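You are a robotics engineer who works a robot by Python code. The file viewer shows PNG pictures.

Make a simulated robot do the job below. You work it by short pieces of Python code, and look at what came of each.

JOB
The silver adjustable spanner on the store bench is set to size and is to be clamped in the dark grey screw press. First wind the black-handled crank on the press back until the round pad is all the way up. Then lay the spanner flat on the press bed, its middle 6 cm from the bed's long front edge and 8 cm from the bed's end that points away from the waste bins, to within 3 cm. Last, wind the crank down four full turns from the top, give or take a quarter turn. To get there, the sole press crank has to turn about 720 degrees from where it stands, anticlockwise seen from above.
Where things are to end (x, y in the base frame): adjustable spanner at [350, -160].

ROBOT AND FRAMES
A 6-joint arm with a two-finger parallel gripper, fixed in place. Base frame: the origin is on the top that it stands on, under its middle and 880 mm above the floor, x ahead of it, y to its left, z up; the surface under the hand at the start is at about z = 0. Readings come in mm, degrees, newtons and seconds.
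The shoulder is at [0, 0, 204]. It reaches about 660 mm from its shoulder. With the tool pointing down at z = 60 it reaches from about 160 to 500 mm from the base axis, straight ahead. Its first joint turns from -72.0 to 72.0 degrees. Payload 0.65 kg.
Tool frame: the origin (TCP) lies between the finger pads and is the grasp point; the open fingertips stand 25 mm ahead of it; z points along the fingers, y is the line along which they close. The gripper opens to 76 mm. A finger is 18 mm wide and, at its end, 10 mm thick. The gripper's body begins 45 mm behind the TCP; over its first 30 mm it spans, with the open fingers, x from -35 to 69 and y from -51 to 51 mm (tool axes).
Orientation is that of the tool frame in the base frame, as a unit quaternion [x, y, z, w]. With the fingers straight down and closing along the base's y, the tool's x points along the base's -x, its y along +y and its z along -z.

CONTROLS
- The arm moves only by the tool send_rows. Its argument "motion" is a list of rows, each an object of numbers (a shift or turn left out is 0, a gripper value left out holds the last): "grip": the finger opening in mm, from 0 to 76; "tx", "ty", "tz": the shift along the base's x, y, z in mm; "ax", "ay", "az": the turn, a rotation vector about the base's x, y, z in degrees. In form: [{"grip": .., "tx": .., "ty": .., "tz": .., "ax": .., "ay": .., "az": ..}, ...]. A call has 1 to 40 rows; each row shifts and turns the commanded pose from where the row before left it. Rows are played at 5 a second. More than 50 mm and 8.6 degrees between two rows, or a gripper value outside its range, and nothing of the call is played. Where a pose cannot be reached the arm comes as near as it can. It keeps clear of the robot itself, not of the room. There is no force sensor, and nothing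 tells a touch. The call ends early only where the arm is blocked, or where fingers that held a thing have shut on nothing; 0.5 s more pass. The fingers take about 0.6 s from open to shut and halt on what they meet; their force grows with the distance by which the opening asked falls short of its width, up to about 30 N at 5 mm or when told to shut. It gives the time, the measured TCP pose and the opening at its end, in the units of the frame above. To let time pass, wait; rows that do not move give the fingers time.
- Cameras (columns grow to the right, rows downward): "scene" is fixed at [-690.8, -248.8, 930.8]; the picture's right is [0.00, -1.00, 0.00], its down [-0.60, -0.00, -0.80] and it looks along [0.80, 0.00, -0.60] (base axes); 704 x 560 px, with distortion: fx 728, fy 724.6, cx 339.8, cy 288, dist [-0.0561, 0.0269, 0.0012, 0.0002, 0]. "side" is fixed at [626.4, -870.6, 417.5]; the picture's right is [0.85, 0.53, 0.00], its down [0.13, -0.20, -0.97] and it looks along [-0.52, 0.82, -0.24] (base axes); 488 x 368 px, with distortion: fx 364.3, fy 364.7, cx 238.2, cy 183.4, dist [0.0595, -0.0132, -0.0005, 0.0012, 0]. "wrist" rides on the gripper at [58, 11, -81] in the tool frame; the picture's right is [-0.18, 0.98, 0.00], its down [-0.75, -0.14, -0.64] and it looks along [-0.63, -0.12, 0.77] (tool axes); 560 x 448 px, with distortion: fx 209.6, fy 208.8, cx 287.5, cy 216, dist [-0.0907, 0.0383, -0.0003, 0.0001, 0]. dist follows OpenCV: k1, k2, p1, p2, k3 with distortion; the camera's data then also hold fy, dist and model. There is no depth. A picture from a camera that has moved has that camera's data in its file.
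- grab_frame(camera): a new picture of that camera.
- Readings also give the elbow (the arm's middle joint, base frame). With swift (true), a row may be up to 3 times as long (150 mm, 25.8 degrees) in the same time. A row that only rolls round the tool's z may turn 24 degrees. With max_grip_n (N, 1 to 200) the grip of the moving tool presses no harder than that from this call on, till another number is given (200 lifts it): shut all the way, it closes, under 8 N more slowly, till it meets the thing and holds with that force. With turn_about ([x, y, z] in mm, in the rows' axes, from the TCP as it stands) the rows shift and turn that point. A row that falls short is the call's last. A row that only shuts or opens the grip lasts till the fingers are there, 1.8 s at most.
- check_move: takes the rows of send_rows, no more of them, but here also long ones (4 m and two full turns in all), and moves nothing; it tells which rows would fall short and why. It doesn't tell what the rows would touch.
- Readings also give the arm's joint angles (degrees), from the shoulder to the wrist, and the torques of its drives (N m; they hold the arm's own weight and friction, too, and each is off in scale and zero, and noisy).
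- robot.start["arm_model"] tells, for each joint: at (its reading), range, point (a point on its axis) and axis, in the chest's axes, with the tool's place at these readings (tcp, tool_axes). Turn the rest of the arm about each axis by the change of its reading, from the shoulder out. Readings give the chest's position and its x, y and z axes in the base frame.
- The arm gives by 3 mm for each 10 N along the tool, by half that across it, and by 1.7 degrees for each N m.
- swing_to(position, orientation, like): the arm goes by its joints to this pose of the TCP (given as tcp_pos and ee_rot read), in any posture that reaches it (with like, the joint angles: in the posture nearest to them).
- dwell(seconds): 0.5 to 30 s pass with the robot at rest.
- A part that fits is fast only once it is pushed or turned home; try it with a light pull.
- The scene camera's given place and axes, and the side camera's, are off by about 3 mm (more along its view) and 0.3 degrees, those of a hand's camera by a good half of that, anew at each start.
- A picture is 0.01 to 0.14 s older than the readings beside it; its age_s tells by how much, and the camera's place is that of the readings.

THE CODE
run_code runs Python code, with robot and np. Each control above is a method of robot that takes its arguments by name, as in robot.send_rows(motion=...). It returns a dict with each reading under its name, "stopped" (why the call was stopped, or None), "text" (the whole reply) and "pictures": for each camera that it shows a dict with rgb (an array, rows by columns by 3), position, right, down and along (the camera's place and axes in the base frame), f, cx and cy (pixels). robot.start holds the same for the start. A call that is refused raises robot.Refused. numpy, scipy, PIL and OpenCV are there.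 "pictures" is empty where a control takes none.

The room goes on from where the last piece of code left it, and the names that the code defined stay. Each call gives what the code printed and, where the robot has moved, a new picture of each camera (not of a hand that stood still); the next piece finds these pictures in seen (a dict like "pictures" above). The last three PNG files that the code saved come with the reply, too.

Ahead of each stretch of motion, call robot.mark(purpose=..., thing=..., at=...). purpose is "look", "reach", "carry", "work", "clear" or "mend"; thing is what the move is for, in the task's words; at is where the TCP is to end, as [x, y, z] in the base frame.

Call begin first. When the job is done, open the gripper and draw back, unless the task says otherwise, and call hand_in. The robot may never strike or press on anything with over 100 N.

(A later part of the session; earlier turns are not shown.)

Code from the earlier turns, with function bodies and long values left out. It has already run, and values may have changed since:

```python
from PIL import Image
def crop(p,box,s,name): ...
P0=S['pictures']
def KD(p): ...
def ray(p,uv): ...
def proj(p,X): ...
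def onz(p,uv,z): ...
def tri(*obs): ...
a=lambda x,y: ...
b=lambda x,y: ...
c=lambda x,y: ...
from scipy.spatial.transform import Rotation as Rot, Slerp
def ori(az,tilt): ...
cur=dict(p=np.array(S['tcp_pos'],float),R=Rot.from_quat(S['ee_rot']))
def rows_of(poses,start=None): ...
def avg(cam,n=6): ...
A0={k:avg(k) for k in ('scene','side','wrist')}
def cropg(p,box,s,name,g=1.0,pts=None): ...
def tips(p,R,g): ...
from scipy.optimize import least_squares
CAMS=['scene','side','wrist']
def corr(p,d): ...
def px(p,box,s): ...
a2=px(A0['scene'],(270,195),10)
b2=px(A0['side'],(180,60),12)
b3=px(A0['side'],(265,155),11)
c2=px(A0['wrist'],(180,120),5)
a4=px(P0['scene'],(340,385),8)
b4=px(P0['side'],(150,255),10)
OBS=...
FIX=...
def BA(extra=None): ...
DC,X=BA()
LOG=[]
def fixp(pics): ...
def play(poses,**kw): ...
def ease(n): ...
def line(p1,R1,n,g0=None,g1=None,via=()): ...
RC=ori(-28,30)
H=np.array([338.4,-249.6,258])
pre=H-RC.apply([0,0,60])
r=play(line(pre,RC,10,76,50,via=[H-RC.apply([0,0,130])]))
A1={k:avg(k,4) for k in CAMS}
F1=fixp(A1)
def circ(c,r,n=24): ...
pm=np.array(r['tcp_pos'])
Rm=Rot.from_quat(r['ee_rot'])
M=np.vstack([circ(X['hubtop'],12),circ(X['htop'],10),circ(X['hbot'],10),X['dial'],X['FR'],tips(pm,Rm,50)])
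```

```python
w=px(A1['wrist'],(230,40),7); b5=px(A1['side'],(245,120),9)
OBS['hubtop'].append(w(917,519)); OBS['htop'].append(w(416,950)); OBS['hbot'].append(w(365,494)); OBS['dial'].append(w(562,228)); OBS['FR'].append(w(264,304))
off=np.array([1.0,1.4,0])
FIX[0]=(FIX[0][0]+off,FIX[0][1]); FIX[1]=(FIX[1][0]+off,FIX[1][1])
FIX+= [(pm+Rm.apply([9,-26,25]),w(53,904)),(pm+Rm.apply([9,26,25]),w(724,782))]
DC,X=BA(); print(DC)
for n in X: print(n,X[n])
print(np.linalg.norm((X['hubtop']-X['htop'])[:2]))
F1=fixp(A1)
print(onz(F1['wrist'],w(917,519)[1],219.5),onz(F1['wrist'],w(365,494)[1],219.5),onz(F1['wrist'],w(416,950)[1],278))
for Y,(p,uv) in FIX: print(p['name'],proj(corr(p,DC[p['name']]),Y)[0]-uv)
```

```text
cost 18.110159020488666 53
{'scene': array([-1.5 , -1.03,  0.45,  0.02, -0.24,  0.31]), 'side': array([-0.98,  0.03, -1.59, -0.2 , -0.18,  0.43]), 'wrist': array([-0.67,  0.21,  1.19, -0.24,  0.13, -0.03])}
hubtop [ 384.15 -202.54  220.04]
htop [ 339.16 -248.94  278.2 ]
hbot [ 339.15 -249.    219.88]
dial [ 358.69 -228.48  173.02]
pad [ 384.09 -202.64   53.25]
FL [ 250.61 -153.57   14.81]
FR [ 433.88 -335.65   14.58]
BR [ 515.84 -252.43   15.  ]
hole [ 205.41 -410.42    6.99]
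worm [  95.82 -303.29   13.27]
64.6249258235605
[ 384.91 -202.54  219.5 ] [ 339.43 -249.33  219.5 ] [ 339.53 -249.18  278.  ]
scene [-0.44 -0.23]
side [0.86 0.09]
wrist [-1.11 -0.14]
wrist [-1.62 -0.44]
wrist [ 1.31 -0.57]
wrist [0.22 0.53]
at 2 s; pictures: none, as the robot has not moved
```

```python
cur['p']=cur['p']+np.array([1.1,1.45,0])
C=np.array([384.4,-202.6]);RAD=64.8;TH0=225.8;ZC=259
def cp(th): return np.array([C[0]+RAD*np.cos(np.radians(th)),C[1]+RAD*np.sin(np.radians(th)),ZC])
robot.mark(purpose='reach',thing='black-handled crank',at=cp(TH0).tolist())
r=play(line(cp(TH0),RC,6,50,36)+[(cp(TH0),RC,0)],max_grip_n=20)
```

```text
time: 5.0
tcp_pos: [339.5, -246.9, 259.9]
ee_rot: [0.232, 0.938, -0.063, 0.251]
finger_gap: 21.8
joint angles: [38.1, 11.1, 0.0, 89.3, 5.9, 60.5, -11.8]
joint torques: [2.04, -5.15, -0.01, -4.72, -0.6, -0.18, -0.09]
elbow: [33.0, -22.4, 400.9]
joints allow a turn about the tool's z of: [180.0, -160.0]
chest position: [0.1, 1.1, 204.0]
chest axes: [[1.0, 0.0, 0.0], [0.0, 1.0, 0.0], [0.0, 0.0, 1.0]] 
aim [ 339.22 -249.06  259.  ] err [0.28 2.16 0.9 ] rot err [-0.08  0.06  0.19]
at 5 s; pictures: scene, wrist, side
```

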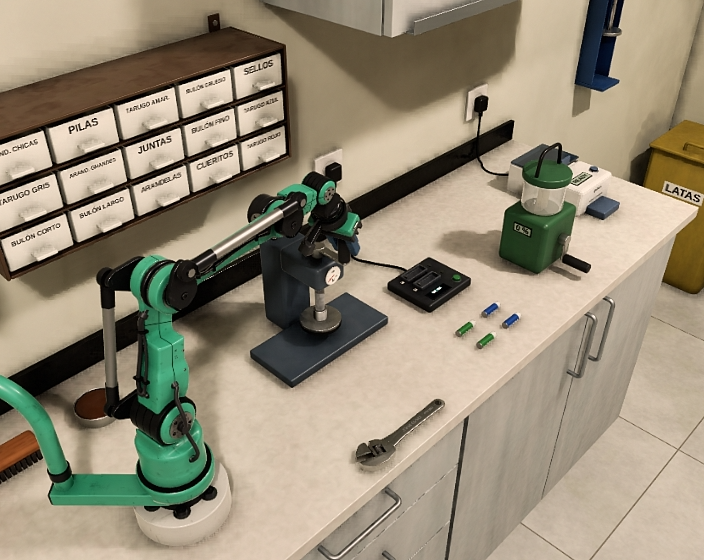

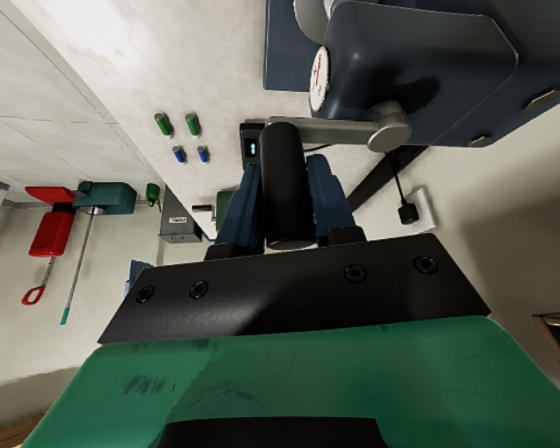

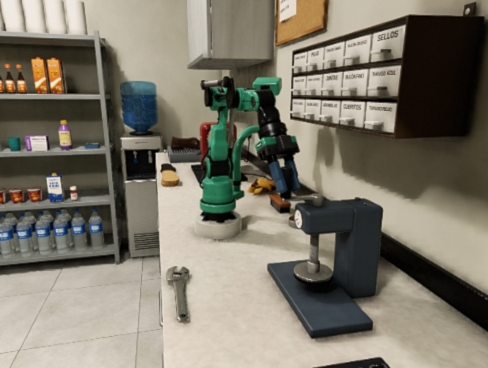

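```python
def snap(n=3):
    A={k:avg(k,n) for k in CAMS}
    return fixp(A)
G0=snap()
C=C+0.8*np.array([.47,.88])
TH=TH0
def arc(d,step=18,ramp=2):
    n=int(np.ceil(abs(d)/step))+ramp
    wgt=np.minimum(1,np.minimum(np.arange(1,n+1),np.arange(n,0,-1))/(ramp+1)); s=np.cumsum(wgt)/wgt.sum()
    return [(cp(TH+d*x),RC) for x in s]
robot.mark(purpose='work',thing='black-handled crank',at=cp(TH+90).tolist())
r=play(arc(90,13)); TH+=90
G1=snap()
def pair(Gs,cam,box,s,name,g=.7):
    ims=[]
    for G in Gs:
        im=Image.fromarray((255*(G[cam]['rgb']/255.)**g).astype(np.uint8)).crop(box); ims.append(np.array(im.resize((im.width*s,im.height*s),Image.BICUBIC)))
    Image.fromarray(np.hstack(ims)).save(name)
pair([G0,G1],'side',(280,155,350,305),7,'a.png'); pair([G0,G1],'scene',(295,235,365,345),8,'b.png'); pair([G0,G1],'wrist',(220,100,360,270),4,'c.png',.5)
```

```text
time: 7.2
tcp_pos: [432.9, -250.7, 257.1]
ee_rot: [0.232, 0.938, -0.063, 0.251]
finger_gap: 21.9
joint angles: [30.6, 37.1, 0.0, 78.8, 1.7, 60.0, -3.3]
joint torques: [-5.11, -9.86, 0.05, -4.96, 1.2, 1.34, 0.11]
elbow: [104.6, -61.9, 362.7]
joints allow a turn about the tool's z of: [170.0, -170.0]
chest position: [0.1, 1.1, 204.0]
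chest axes: [[1.0, 0.0, 0.0], [0.0, 1.0, 0.0001], [0.0, -0.0001, 1.0]] 
aim [ 431.23 -247.07  259.  ] err [ 1.67 -3.63 -1.9 ] rot err [-0.08  0.06  0.19]
at 7 s; pictures: scene, wrist, side, a.png, b.png, c.png
```

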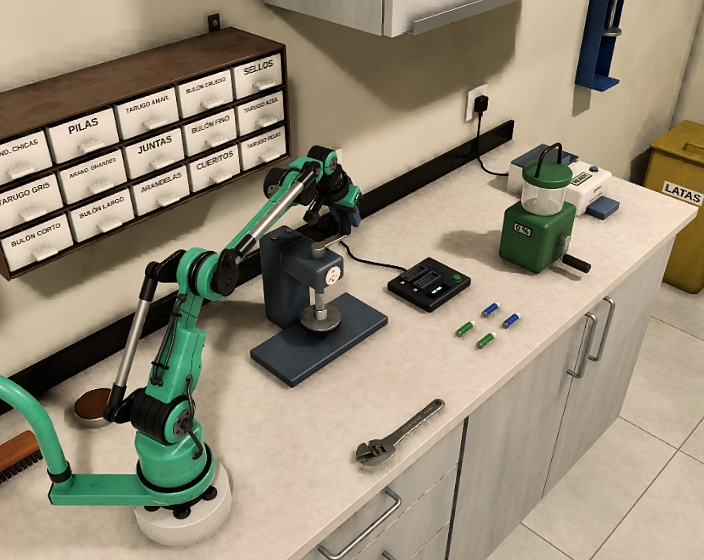

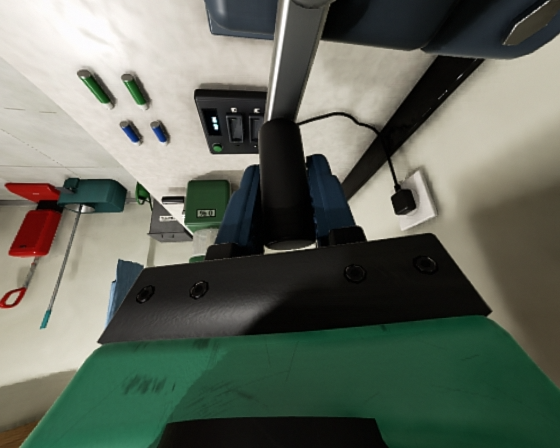

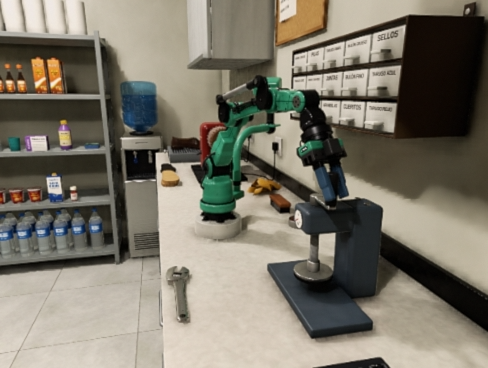

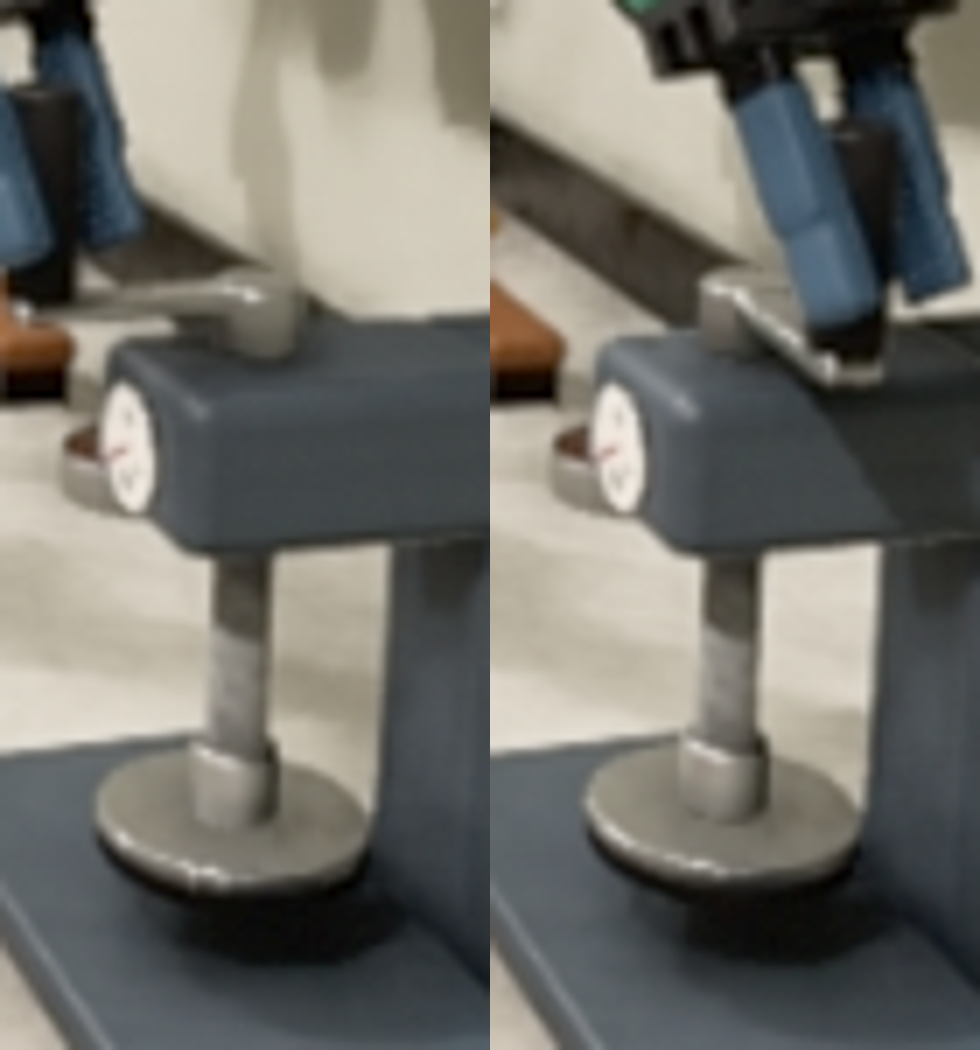

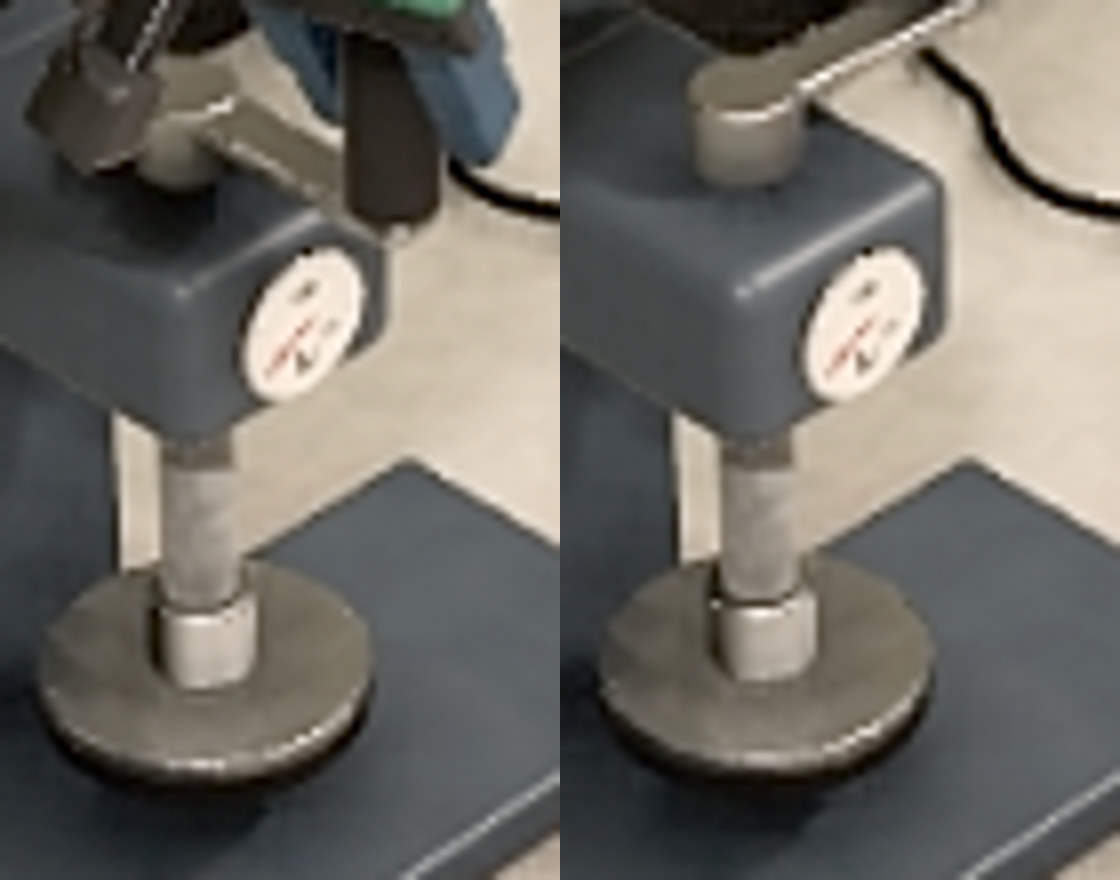

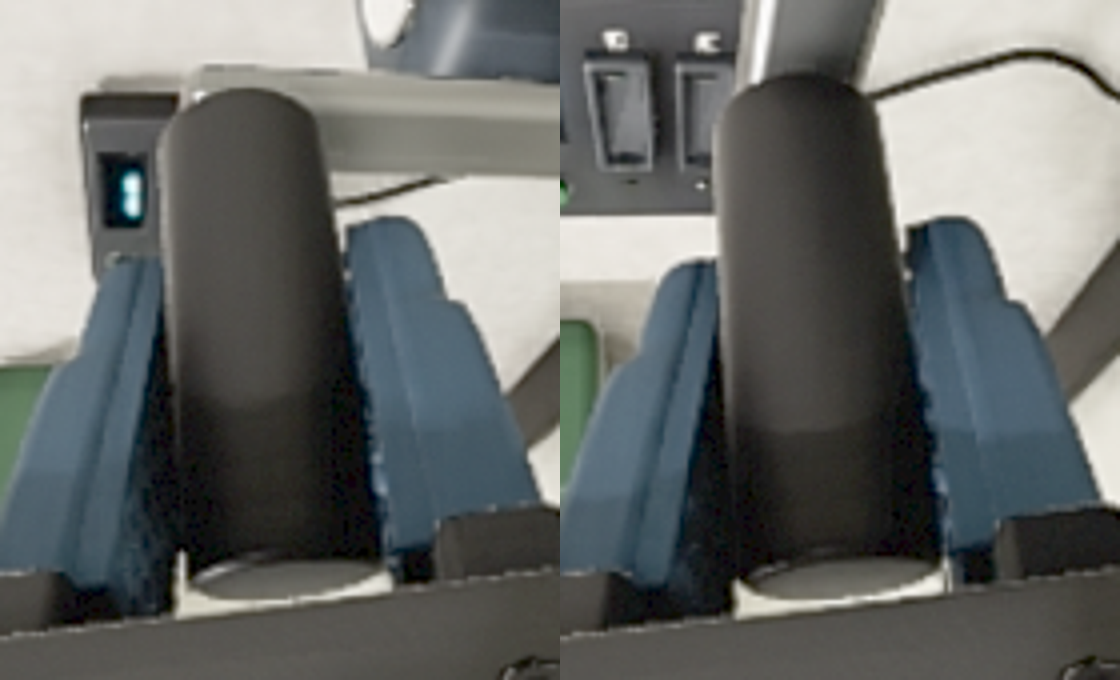

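```python
robot.mark(purpose='work',thing='black-handled crank',at=cp(TH+270).tolist())
r=play(arc(270,15)); TH+=270
G2=snap()
pair([G0,G2],'side',(280,155,350,305),7,'a.png'); pair([G0,G2],'scene',(295,235,365,345),8,'b.png'); pair([G0,G2],'wrist',(220,100,360,270),4,'c.png',.5)
```

```text
time: 10.3
tcp_pos: [353.6, -134.4, 259.0]
ee_rot: [0.221, 0.941, -0.051, 0.25]
finger_gap: 22.0
joint angles: [19.5, -0.7, 0.0, 90.2, -3.0, 60.6, 7.8]
joint torques: [0.17, -4.86, 0.19, -4.13, 0.09, 0.22, 0.2]
elbow: [-2.1, 1.7, 403.8]
joints allow a turn about the tool's z of: [160.0, -180.0]
chest position: [0.1, 1.1, 204.0]
chest axes: [[1.0, -0.0001, 0.0], [0.0001, 1.0, 0.0], [0.0, 0.0, 1.0]]
stopped in row 14: the arm was blocked; the commanded pose is now the measured one 
aim [ 339.6  -248.35  259.  ] err [ 14.   113.95   0.  ] rot err [0.94 0.01 1.79]
at 10 s; pictures: scene, wrist, side, a.png, b.png, c.png
```

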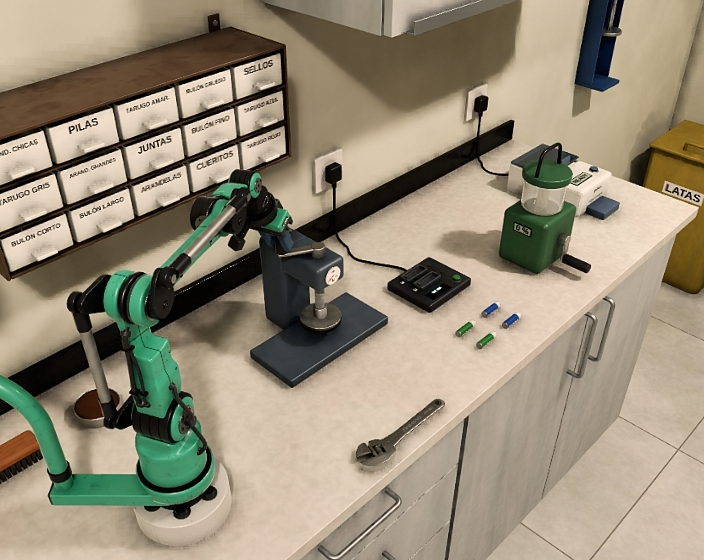

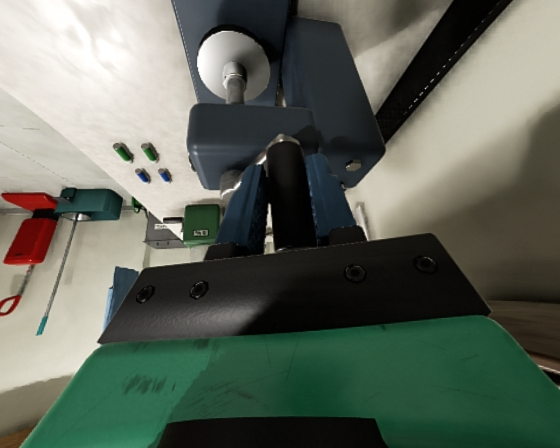

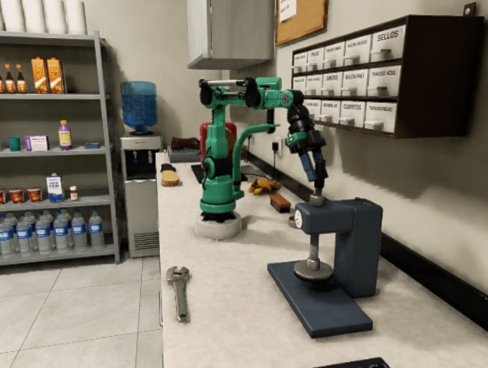

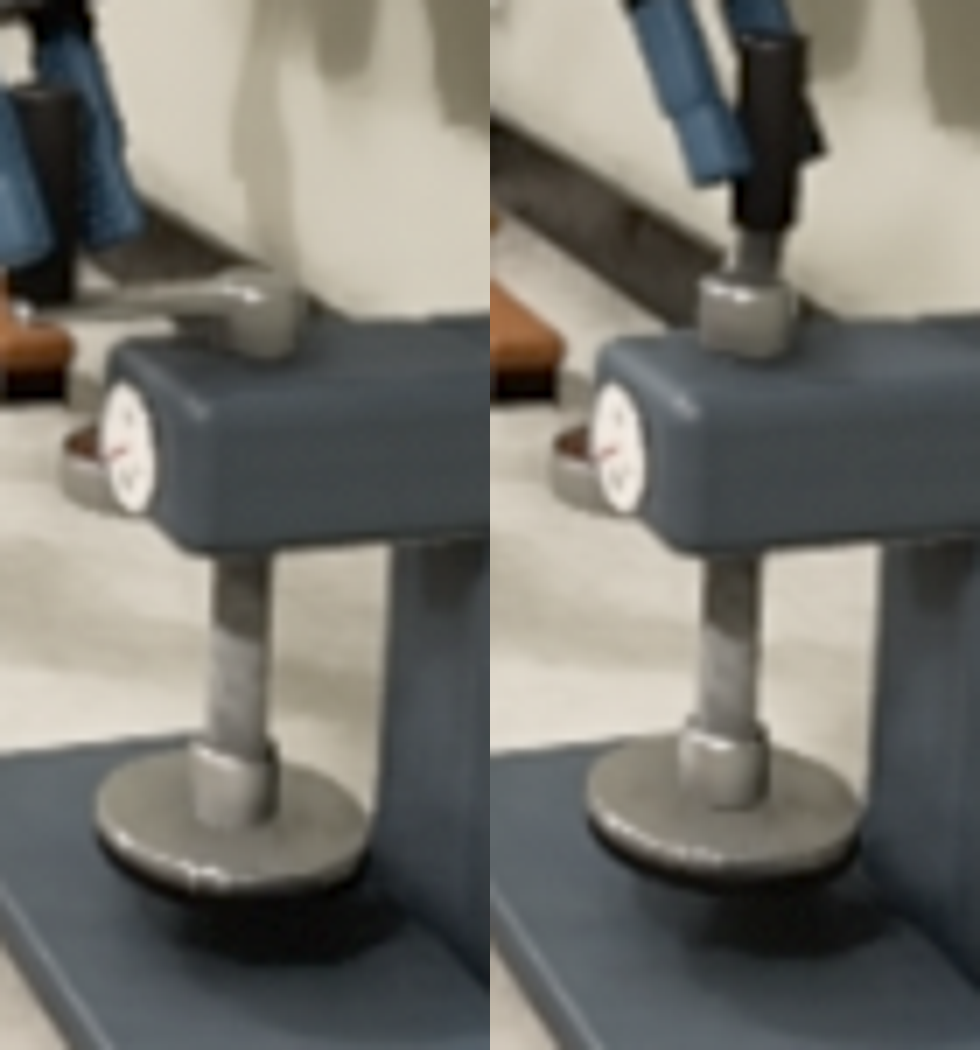

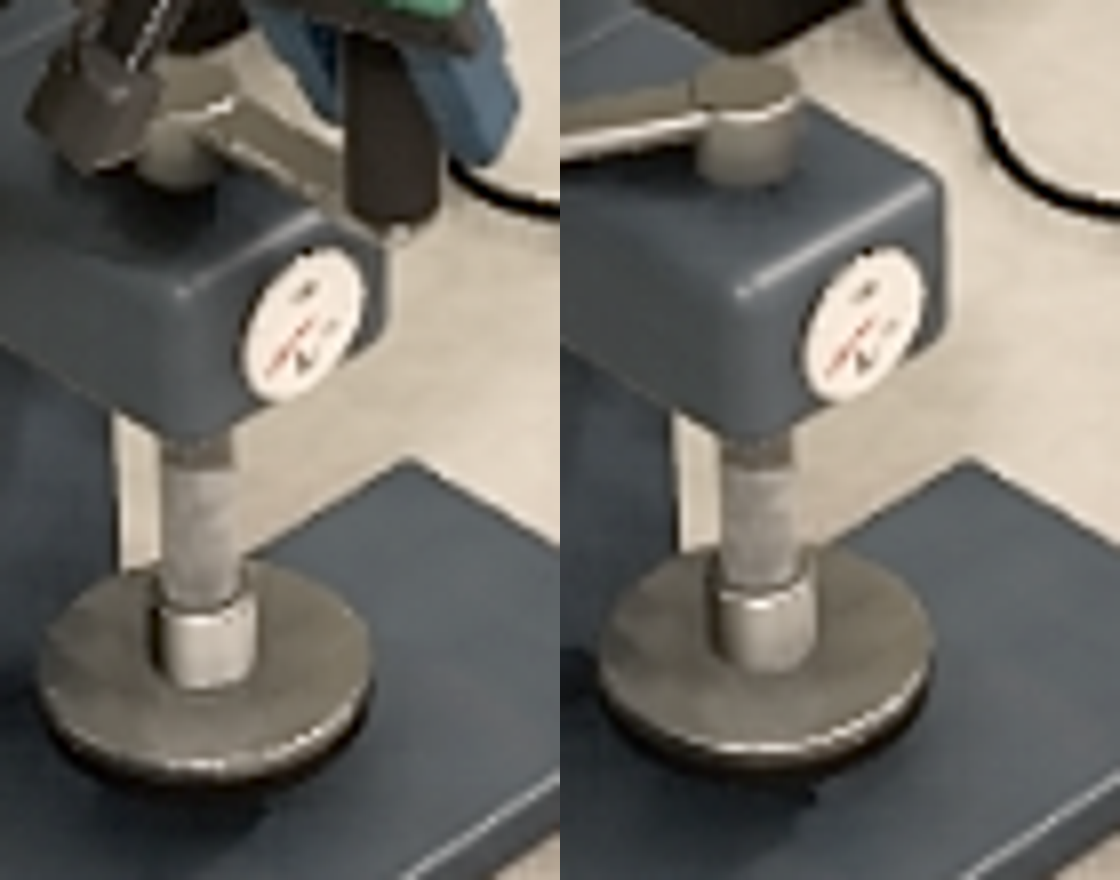

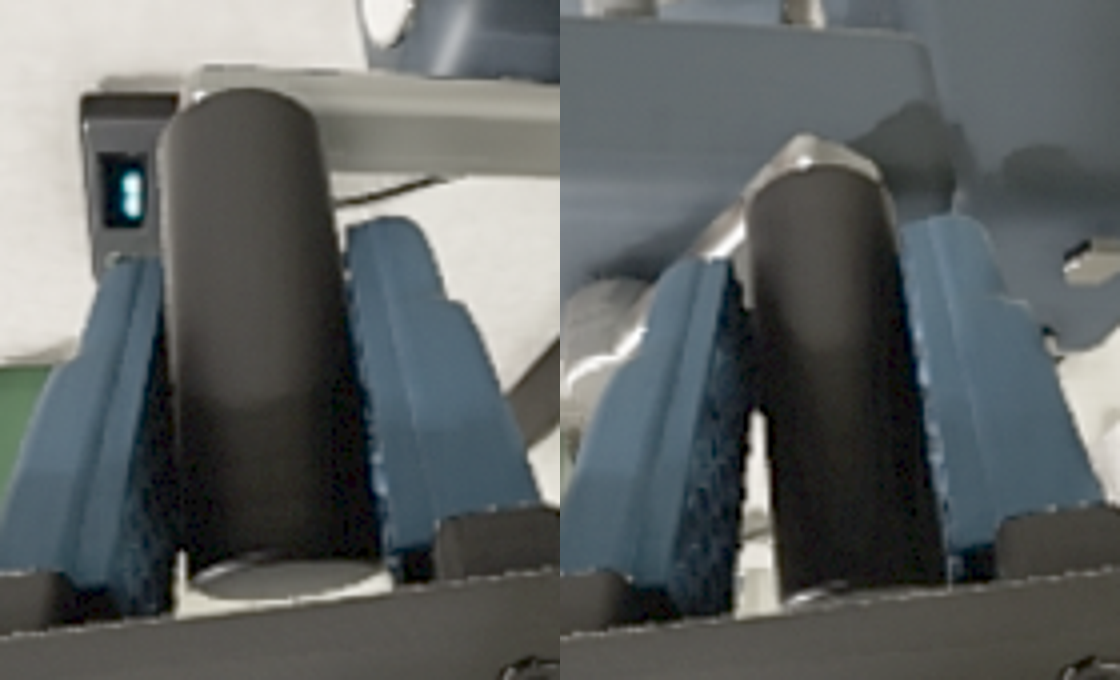

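```python
fw=np.array([np.cos(np.radians(-28)),np.sin(np.radians(-28)),0]); lf=np.array([-fw[1],fw[0],0])
def hmodel(th):
    h=cp(th); return np.vstack([circ([h[0],h[1],220],11),circ([h[0],h[1],278],11),circ([C[0],C[1],220],13)])
for G,uv,rr in ((G0,(220+238/4,100+88/4),LOG[1]),(G1,(220+(800-560)/4,100+73/4),LOG[2]),(G2,(220+(820-560)/4,100+166/4),LOG[3])):
    e=onz(G['wrist'],(uv[0]-.5,uv[1]-.5),220); d=e-G['wrist']['position']; d[2]=0; d/=np.linalg.norm(d); h=e+10.5*d
    v=h[:2]-C; t=np.array(rr['tcp_pos'])
    print(h,'rad',np.linalg.norm(v),'ang',np.degrees(np.arctan2(v[1],v[0]))%360,'in hand f,l',(h-t)@fw,(h-t)@lf)
cropg(G2['wrist'],(180,10,400,260),4,'a.png',.6,hmodel(104))
cropg(G2['scene'],(250,190,360,300),9,'b.png',.6,hmodel(104))
cropg(G2['side'],(280,130,350,230),9,'c.png',.6,hmodel(104))
```

```text
[ 339.01 -248.96  220.  ] rad 65.64616517281561 ang 225.80222763441546 in hand f,l 0.5359917392275247 -2.04834197823803
[ 430.9  -249.98  220.  ] rad 66.63240356328957 ang 313.80983221173557 in hand f,l -2.100568561886462 -0.3022388188043229
[ 367.87 -138.66  220.  ] rad 65.45447297185211 ang 104.96563416283509 in hand f,l 14.603104064611987 2.9379520412971645
at 10 s; pictures: a.png, b.png, c.png
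```

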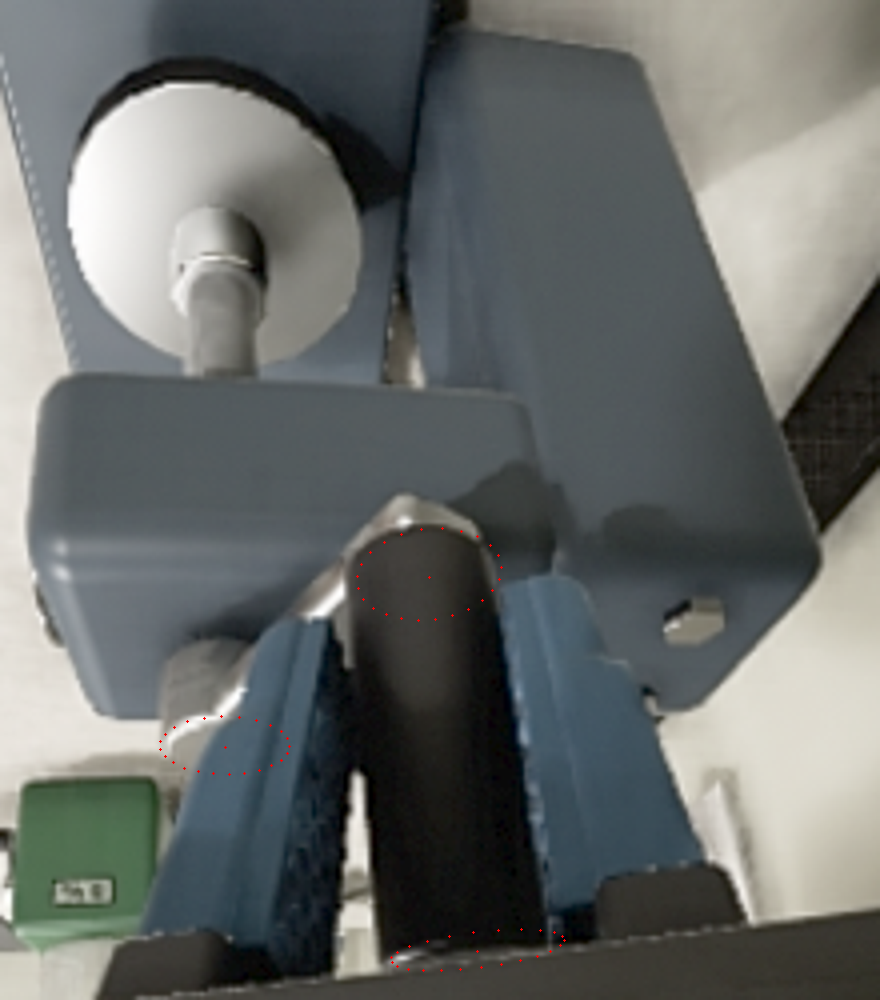

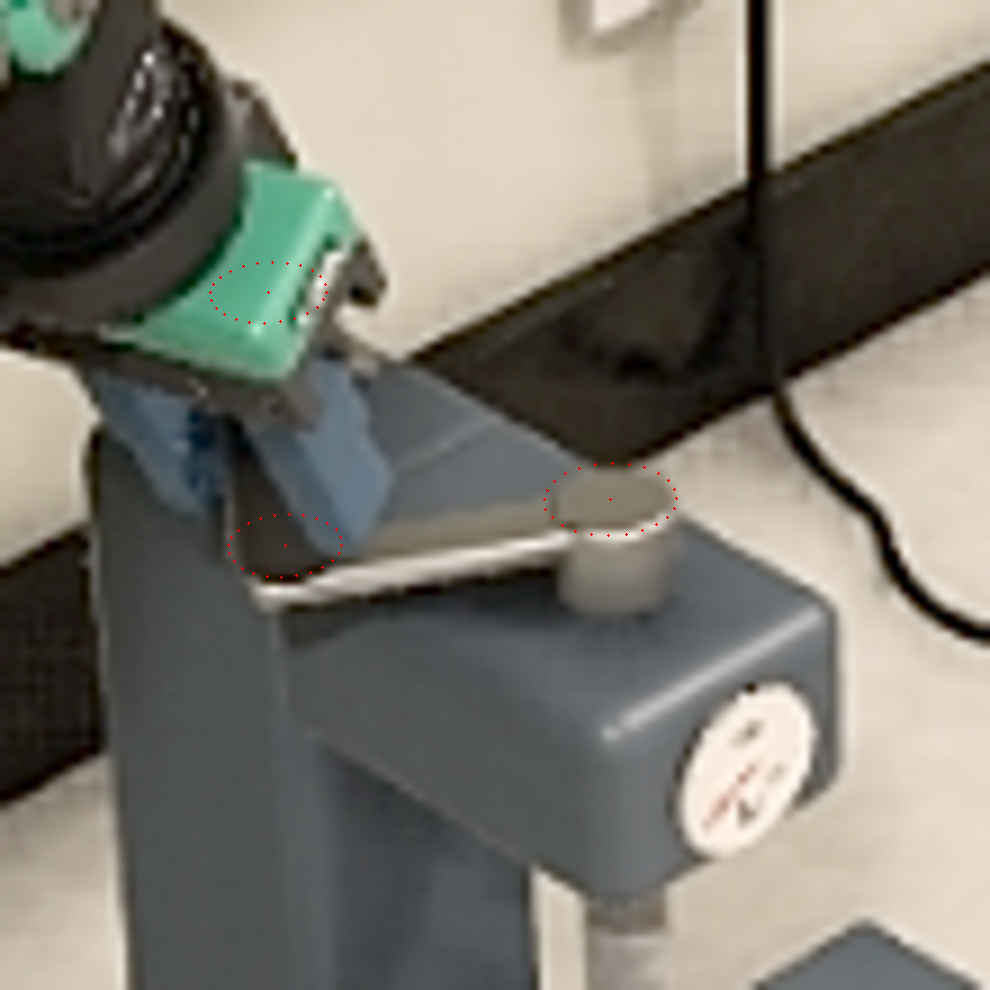

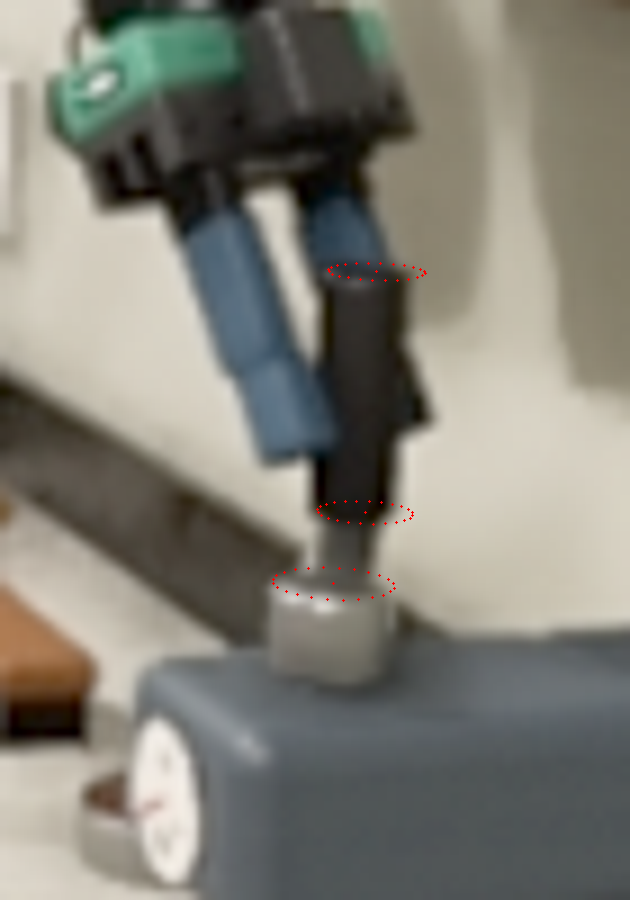

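```python
C=np.array([384.6,-202.5]);RAD=65.0
def unit(a): return np.array([np.cos(np.radians(a)),np.sin(np.radians(a)),0])
PA,PB,PO,ZP=15.,11.,5.,280.
def pp(th,sg,bias=16,k=.6,back=0):
    n=unit(th+sg*(90+bias)); sat=lambda x:np.tanh(x/k)/np.tanh(1/k)
    d=(11+back)*n+PA*sat(n@fw)*fw+PB*sat(n@lf)*lf
    p=cp(th)-d-PO*fw; p[2]=ZP; return p
def contact(p,th,sg,a=PA,b=PB,rr=1.5):
    for t in th+sg*np.arange(25,-25,-.1):
        v=cp(t)-p-PO*fw; q=np.array([v@fw,v@lf]); e=q-np.clip(q,[-a+rr,-b+rr],[a-rr,b-rr])
        if np.linalg.norm(e)<=11+rr:
            na=np.degrees(np.arctan2(e[1],e[0]))-28
            return sg*(t-th),sg*((na-t-sg*90+180)%360-180)
    return np.nan,np.nan
for k in (.35,.45,.6,1,5):
  for bias in (10,16):
    res=np.array([contact(pp(t,1,bias,k),t,1) for t in range(0,180,3)])
    P=np.array([pp(t,1,bias,k) for t in range(0,361,15)]); st=np.linalg.norm(np.diff(P,axis=0),axis=1); rad=np.linalg.norm(P[:,:2]-C,axis=1)
    print(k,bias,'lead',res[:,0].min().round(1),res[:,0].max().round(1),'normal',res[:,1].min().round(),res[:,1].max().round(),'step',st.min().round(),st.max().round(),'rad',rad.min().round(),rad.max().round())
for sg in (1,-1):
    print(robot.check_move(motion=rows_of([(pp(t,sg)+3*fw,RC) for t in range(105,105+361,15)]))['text'])
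```

```text
0.35 10 lead -0.1 0.5 normal -7.0 26.0 step 18.0 23.0 rad 65.0 85.0
0.35 16 lead -0.1 0.5 normal -1.0 32.0 step 18.0 24.0 rad 67.0 87.0
0.45 10 lead -0.0 0.8 normal -10.0 28.0 step 18.0 22.0 rad 66.0 84.0
0.45 16 lead -0.0 0.8 normal -4.0 34.0 step 18.0 23.0 rad 68.0 86.0
0.6 10 lead -0.0 1.4 normal -13.0 30.0 step 18.0 21.0 rad 67.0 82.0
0.6 16 lead -0.0 1.4 normal -7.0 35.0 step 18.0 22.0 rad 69.0 85.0
1 10 lead -0.0 2.7 normal -18.0 33.0 step 18.0 20.0 rad 67.0 81.0
1 16 lead -0.0 2.8 normal -11.0 38.0 step 19.0 21.0 rad 70.0 83.0
5 10 lead -0.0 4.1 normal -21.0 33.0 step 19.0 20.0 rad 68.0 80.0
5 16 lead -0.0 4.2 normal -15.0 39.0 step 19.0 20.0 rad 70.0 82.0
every row is in reach
every row is in reach
at 10 s; pictures: scene, wrist, side
```

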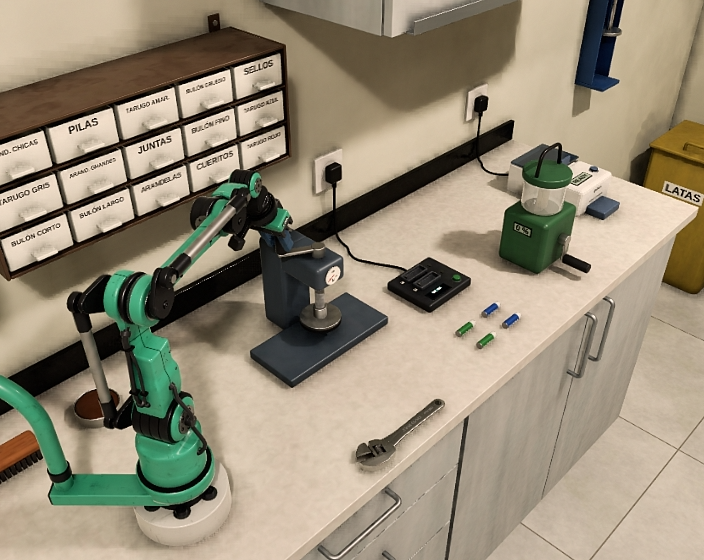

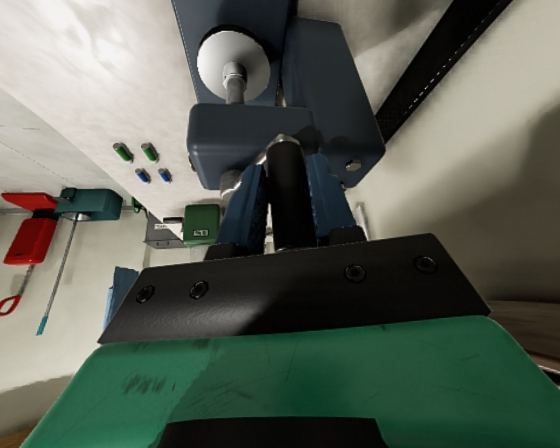

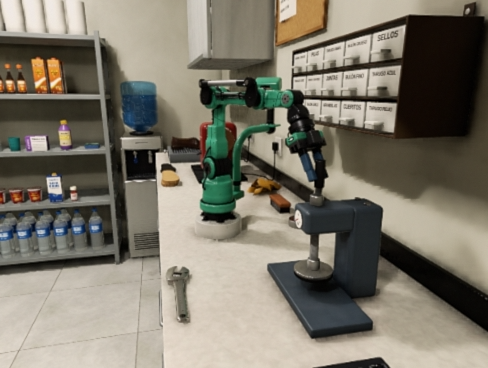

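```python
TH=466.
def pp(th,sg,bias=14,k=.6,back=0):
    n=unit(th+sg*(90+bias)); sat=lambda x:np.tanh(x/k)/np.tanh(1/k)
    d=(11+back)*n+PA*sat(n@fw)*fw+PB*sat(n@lf)*lf
    p=cp(th)-d-PO*fw; p[2]=ZP; return p
up=np.array([0,0,1.])
q=pp(TH,1,back=8); p0=cur['p'].copy(); Ra=cur['R']
robot.mark(purpose='mend',thing='black-handled crank',at=q.tolist())
poses=[(p0,Ra,36),(p0+[0,0,10],Ra,36),(p0+[1,0,30],RC,36),(p0+[5,2,50],RC,36),(p0*.6+q*.4+[0,0,50],RC,10),(p0*.2+q*.8+[0,0,42],RC,0),(q+[0,0,32],RC,0)]
print([p[0] for p in poses])
r=play(poses,max_grip_n=200)
```

```text
[array([ 353.6, -134.4,  259. ]), array([ 353.6, -134.4,  269. ]), array([ 354.6, -134.4,  289. ]), array([ 358.6, -132.4,  309. ]), array([ 369.65, -130.34,  317.4 ]), array([ 385.7 , -126.29,  317.8 ]), array([ 393.72, -124.26,  312.  ])]
time: 12.3
tcp_pos: [394.5, -122.7, 312.5]
ee_rot: [0.233, 0.938, -0.058, 0.249]
finger_gap: 0.1
joint angles: [14.9, 11.3, 0.0, 73.9, -6.8, 61.2, 14.6]
joint torques: [-0.11, -5.61, 0.01, -4.41, -0.07, -0.32, 0.04]
elbow: [36.5, -13.2, 401.2]
joints allow a turn about the tool's z of: [150.0, -180.0]
chest position: [0.1, 1.1, 204.0]
chest axes: [[1.0, 0.0, 0.0], [0.0, 1.0, 0.0], [0.0, 0.0, 1.0]] 
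aim [ 393.72 -124.26  312.  ] err [0.78 1.56 0.5 ] rot err [0.54 0.13 0.21]
at 12 s; pictures: scene, wrist, side
```

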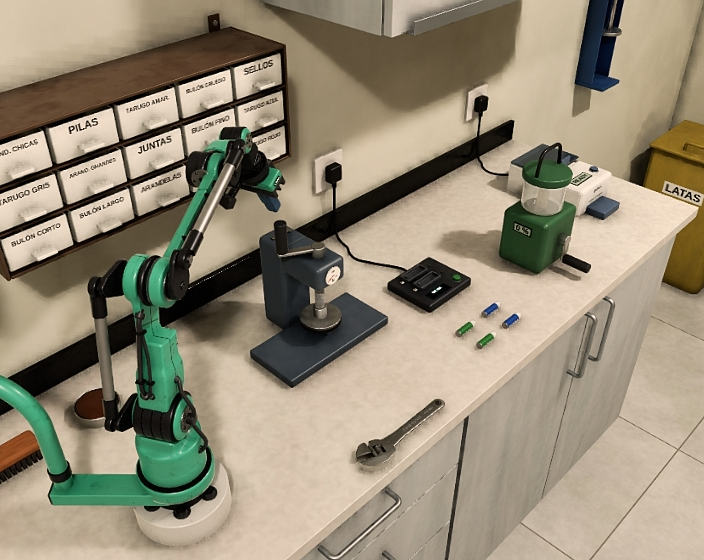

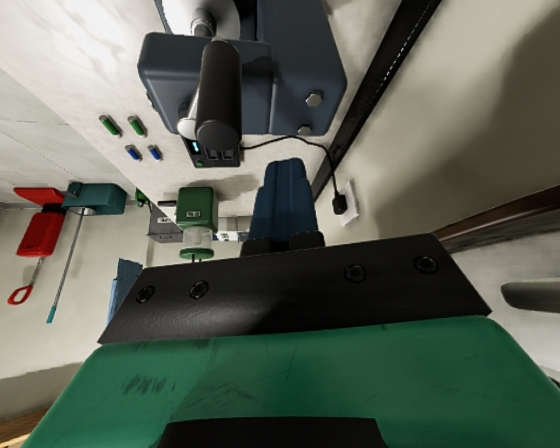

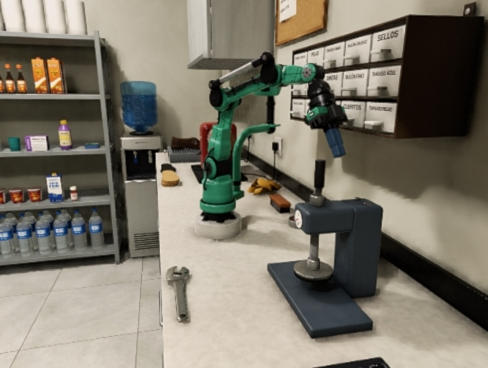

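```python
cur['p']=cur['p']+np.array([.6,1.4,.3]); cur['R']=Rot.from_rotvec([.5,.1,.15],degrees=True)*cur['R']
def parc(d,step=15,r0=2,r1=2):
    sg=np.sign(d); n=int(np.ceil(abs(d)/step+(r0+r1)/2))
    wgt=np.minimum(1,np.minimum(np.arange(1,n+1)/(r0+1),np.arange(n,0,-1)/(r1+1))); s=np.cumsum(wgt)/wgt.sum()
    return [(pp(TH+d*x,sg),RC) for x in s]
robot.mark(purpose='work',thing='black-handled crank',at=pp(TH+50,1).tolist())
r=play([(q+[0,0,22],RC),(q+[0,0,8],RC),(pp(TH,1,back=6),RC),(pp(TH,1,back=2),RC)]+parc(50,8,1,1)); TH+=50
G3=snap()
cropg(G3['wrist'],(160,10,400,260),4,'a.png',.6,hmodel(TH))
cropg(G3['side'],(260,120,350,230),9,'c.png',.6,hmodel(TH))
```

```text
time: 15.0
tcp_pos: [321.1, -148.8, 279.4]
ee_rot: [0.233, 0.937, -0.06, 0.253]
finger_gap: 0.1
joint angles: [24.3, -7.9, 0.0, 84.1, -1.8, 59.9, 4.2]
joint torques: [1.16, -4.61, -0.04, -4.87, -0.39, 0.28, 0.02]
elbow: [-26.9, 9.9, 404.0]
joints allow a turn about the tool's z of: [160.0, -170.0]
chest position: [0.1, 1.1, 204.0]
chest axes: [[1.0, 0.0, 0.0], [0.0, 1.0, 0.0], [0.0, 0.0, 1.0]] 
aim [ 321.07 -149.71  280.  ] err [ 0.03  0.91 -0.6 ] rot err [ 0.21 -0.27  0.16]
at 15 s; pictures: scene, wrist, side, a.png, c.png
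```

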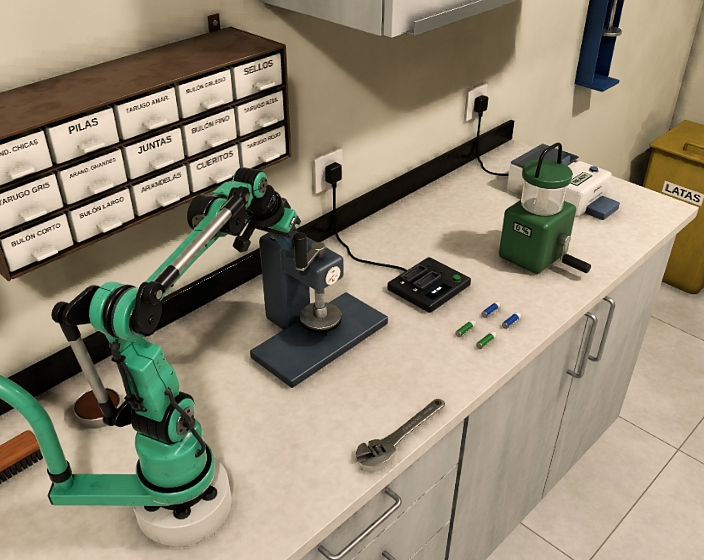

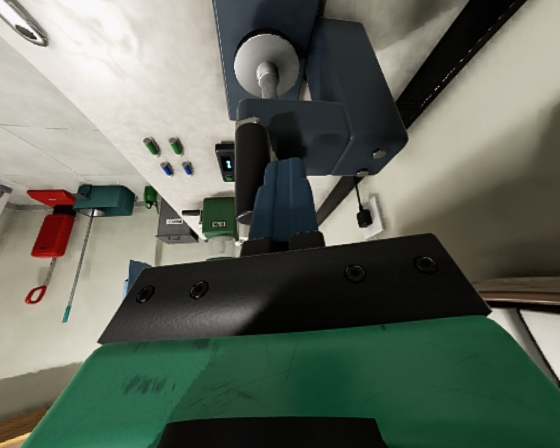

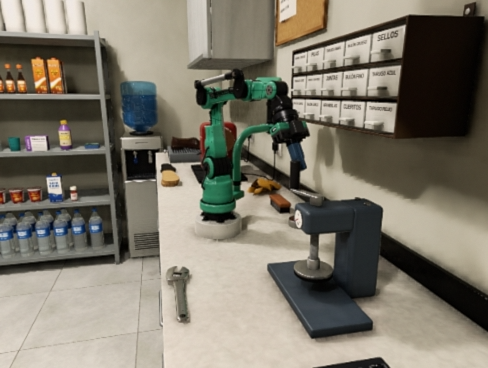

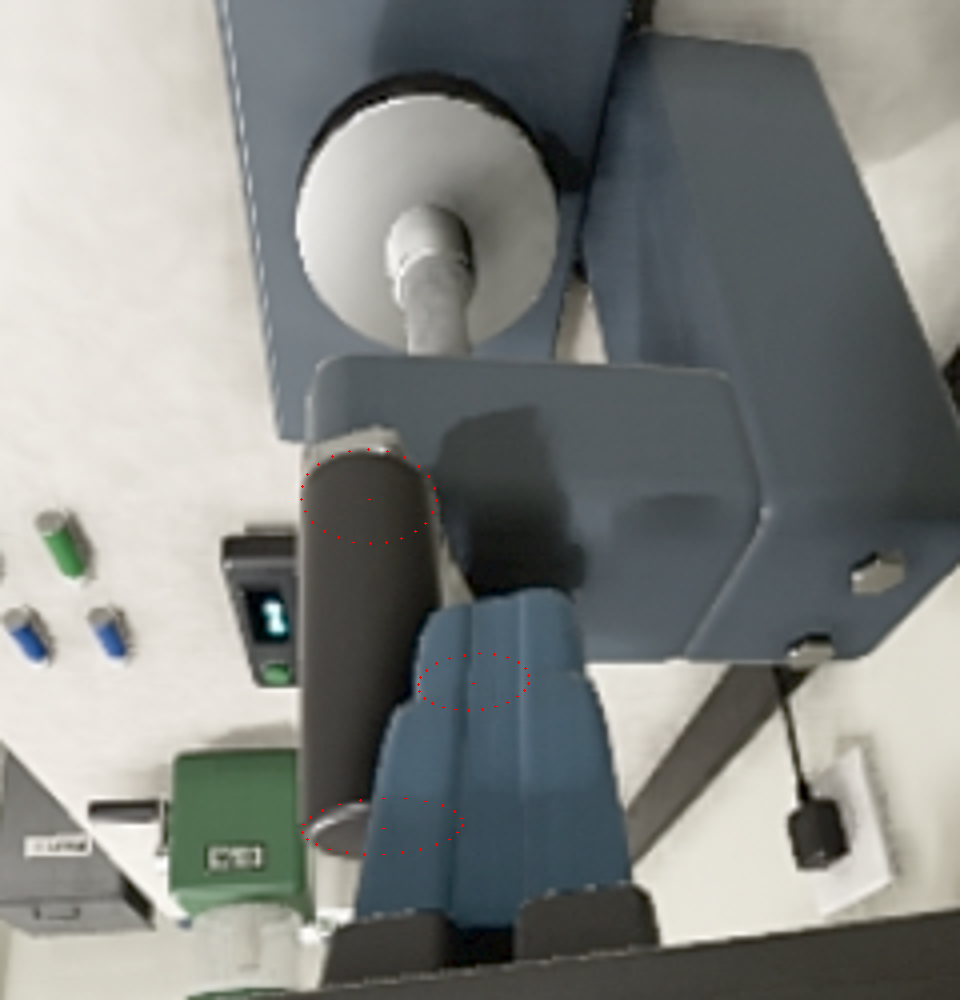

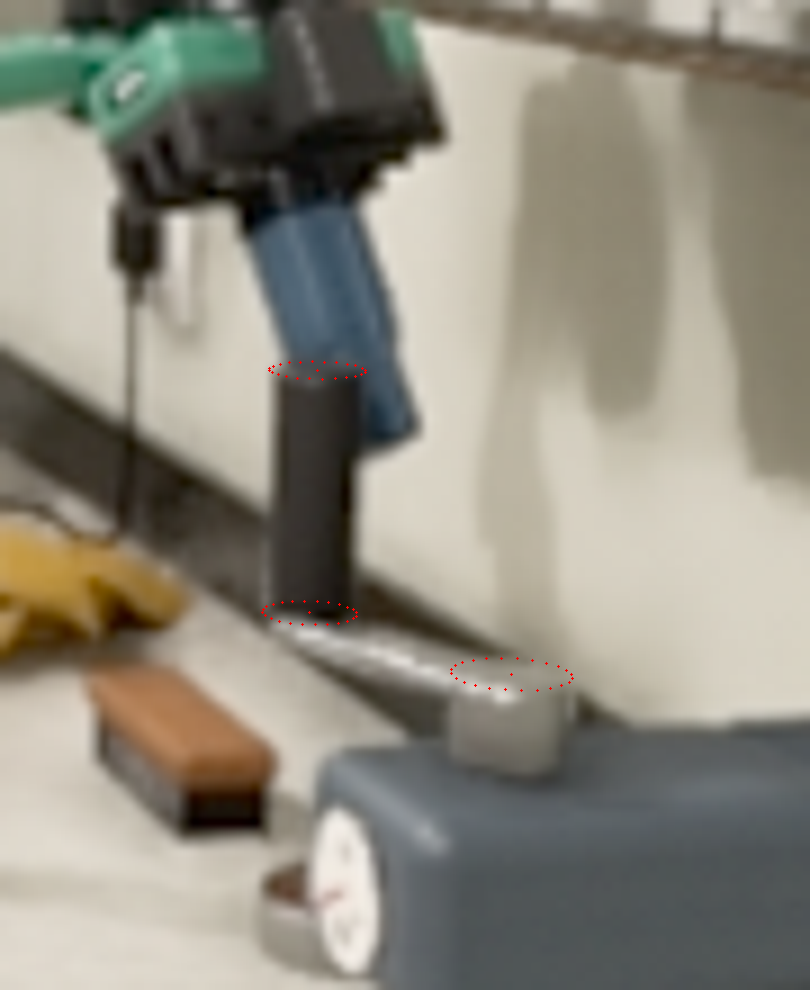

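```python
d=TH0+700-TH
robot.mark(purpose='work',thing='black-handled crank',at=pp(TH+d,1).tolist())
r=play(parc(d,15,2,6)); TH+=d
G4=snap()
cropg(G4['wrist'],(160,10,400,260),4,'a.png',.6,hmodel(TH))
pair([G0,G4],'side',(280,155,350,305),7,'b.png')
```

```text
time: 21.6
tcp_pos: [303.6, -206.2, 278.0]
ee_rot: [0.235, 0.937, -0.061, 0.252]
finger_gap: 0.1
joint angles: [36.3, -4.0, 0.0, 84.5, 5.1, 60.4, -9.6]
joint torques: [0.64, -3.26, 0.1, -4.65, -0.3, -0.64, 0.02]
elbow: [-13.3, 9.7, 406.4]
joints allow a turn about the tool's z of: [180.0, -160.0]
chest position: [0.1, 1.1, 204.0]
chest axes: [[1.0, 0.0, 0.0], [0.0, 1.0, 0.0], [0.0, 0.0, 1.0]] 
aim [ 304.74 -207.27  280.  ] err [-1.14  1.07 -2.  ] rot err [ 0.19 -0.15 -0.1 ]
at 22 s; pictures: scene, wrist, side, a.png, b.png
```

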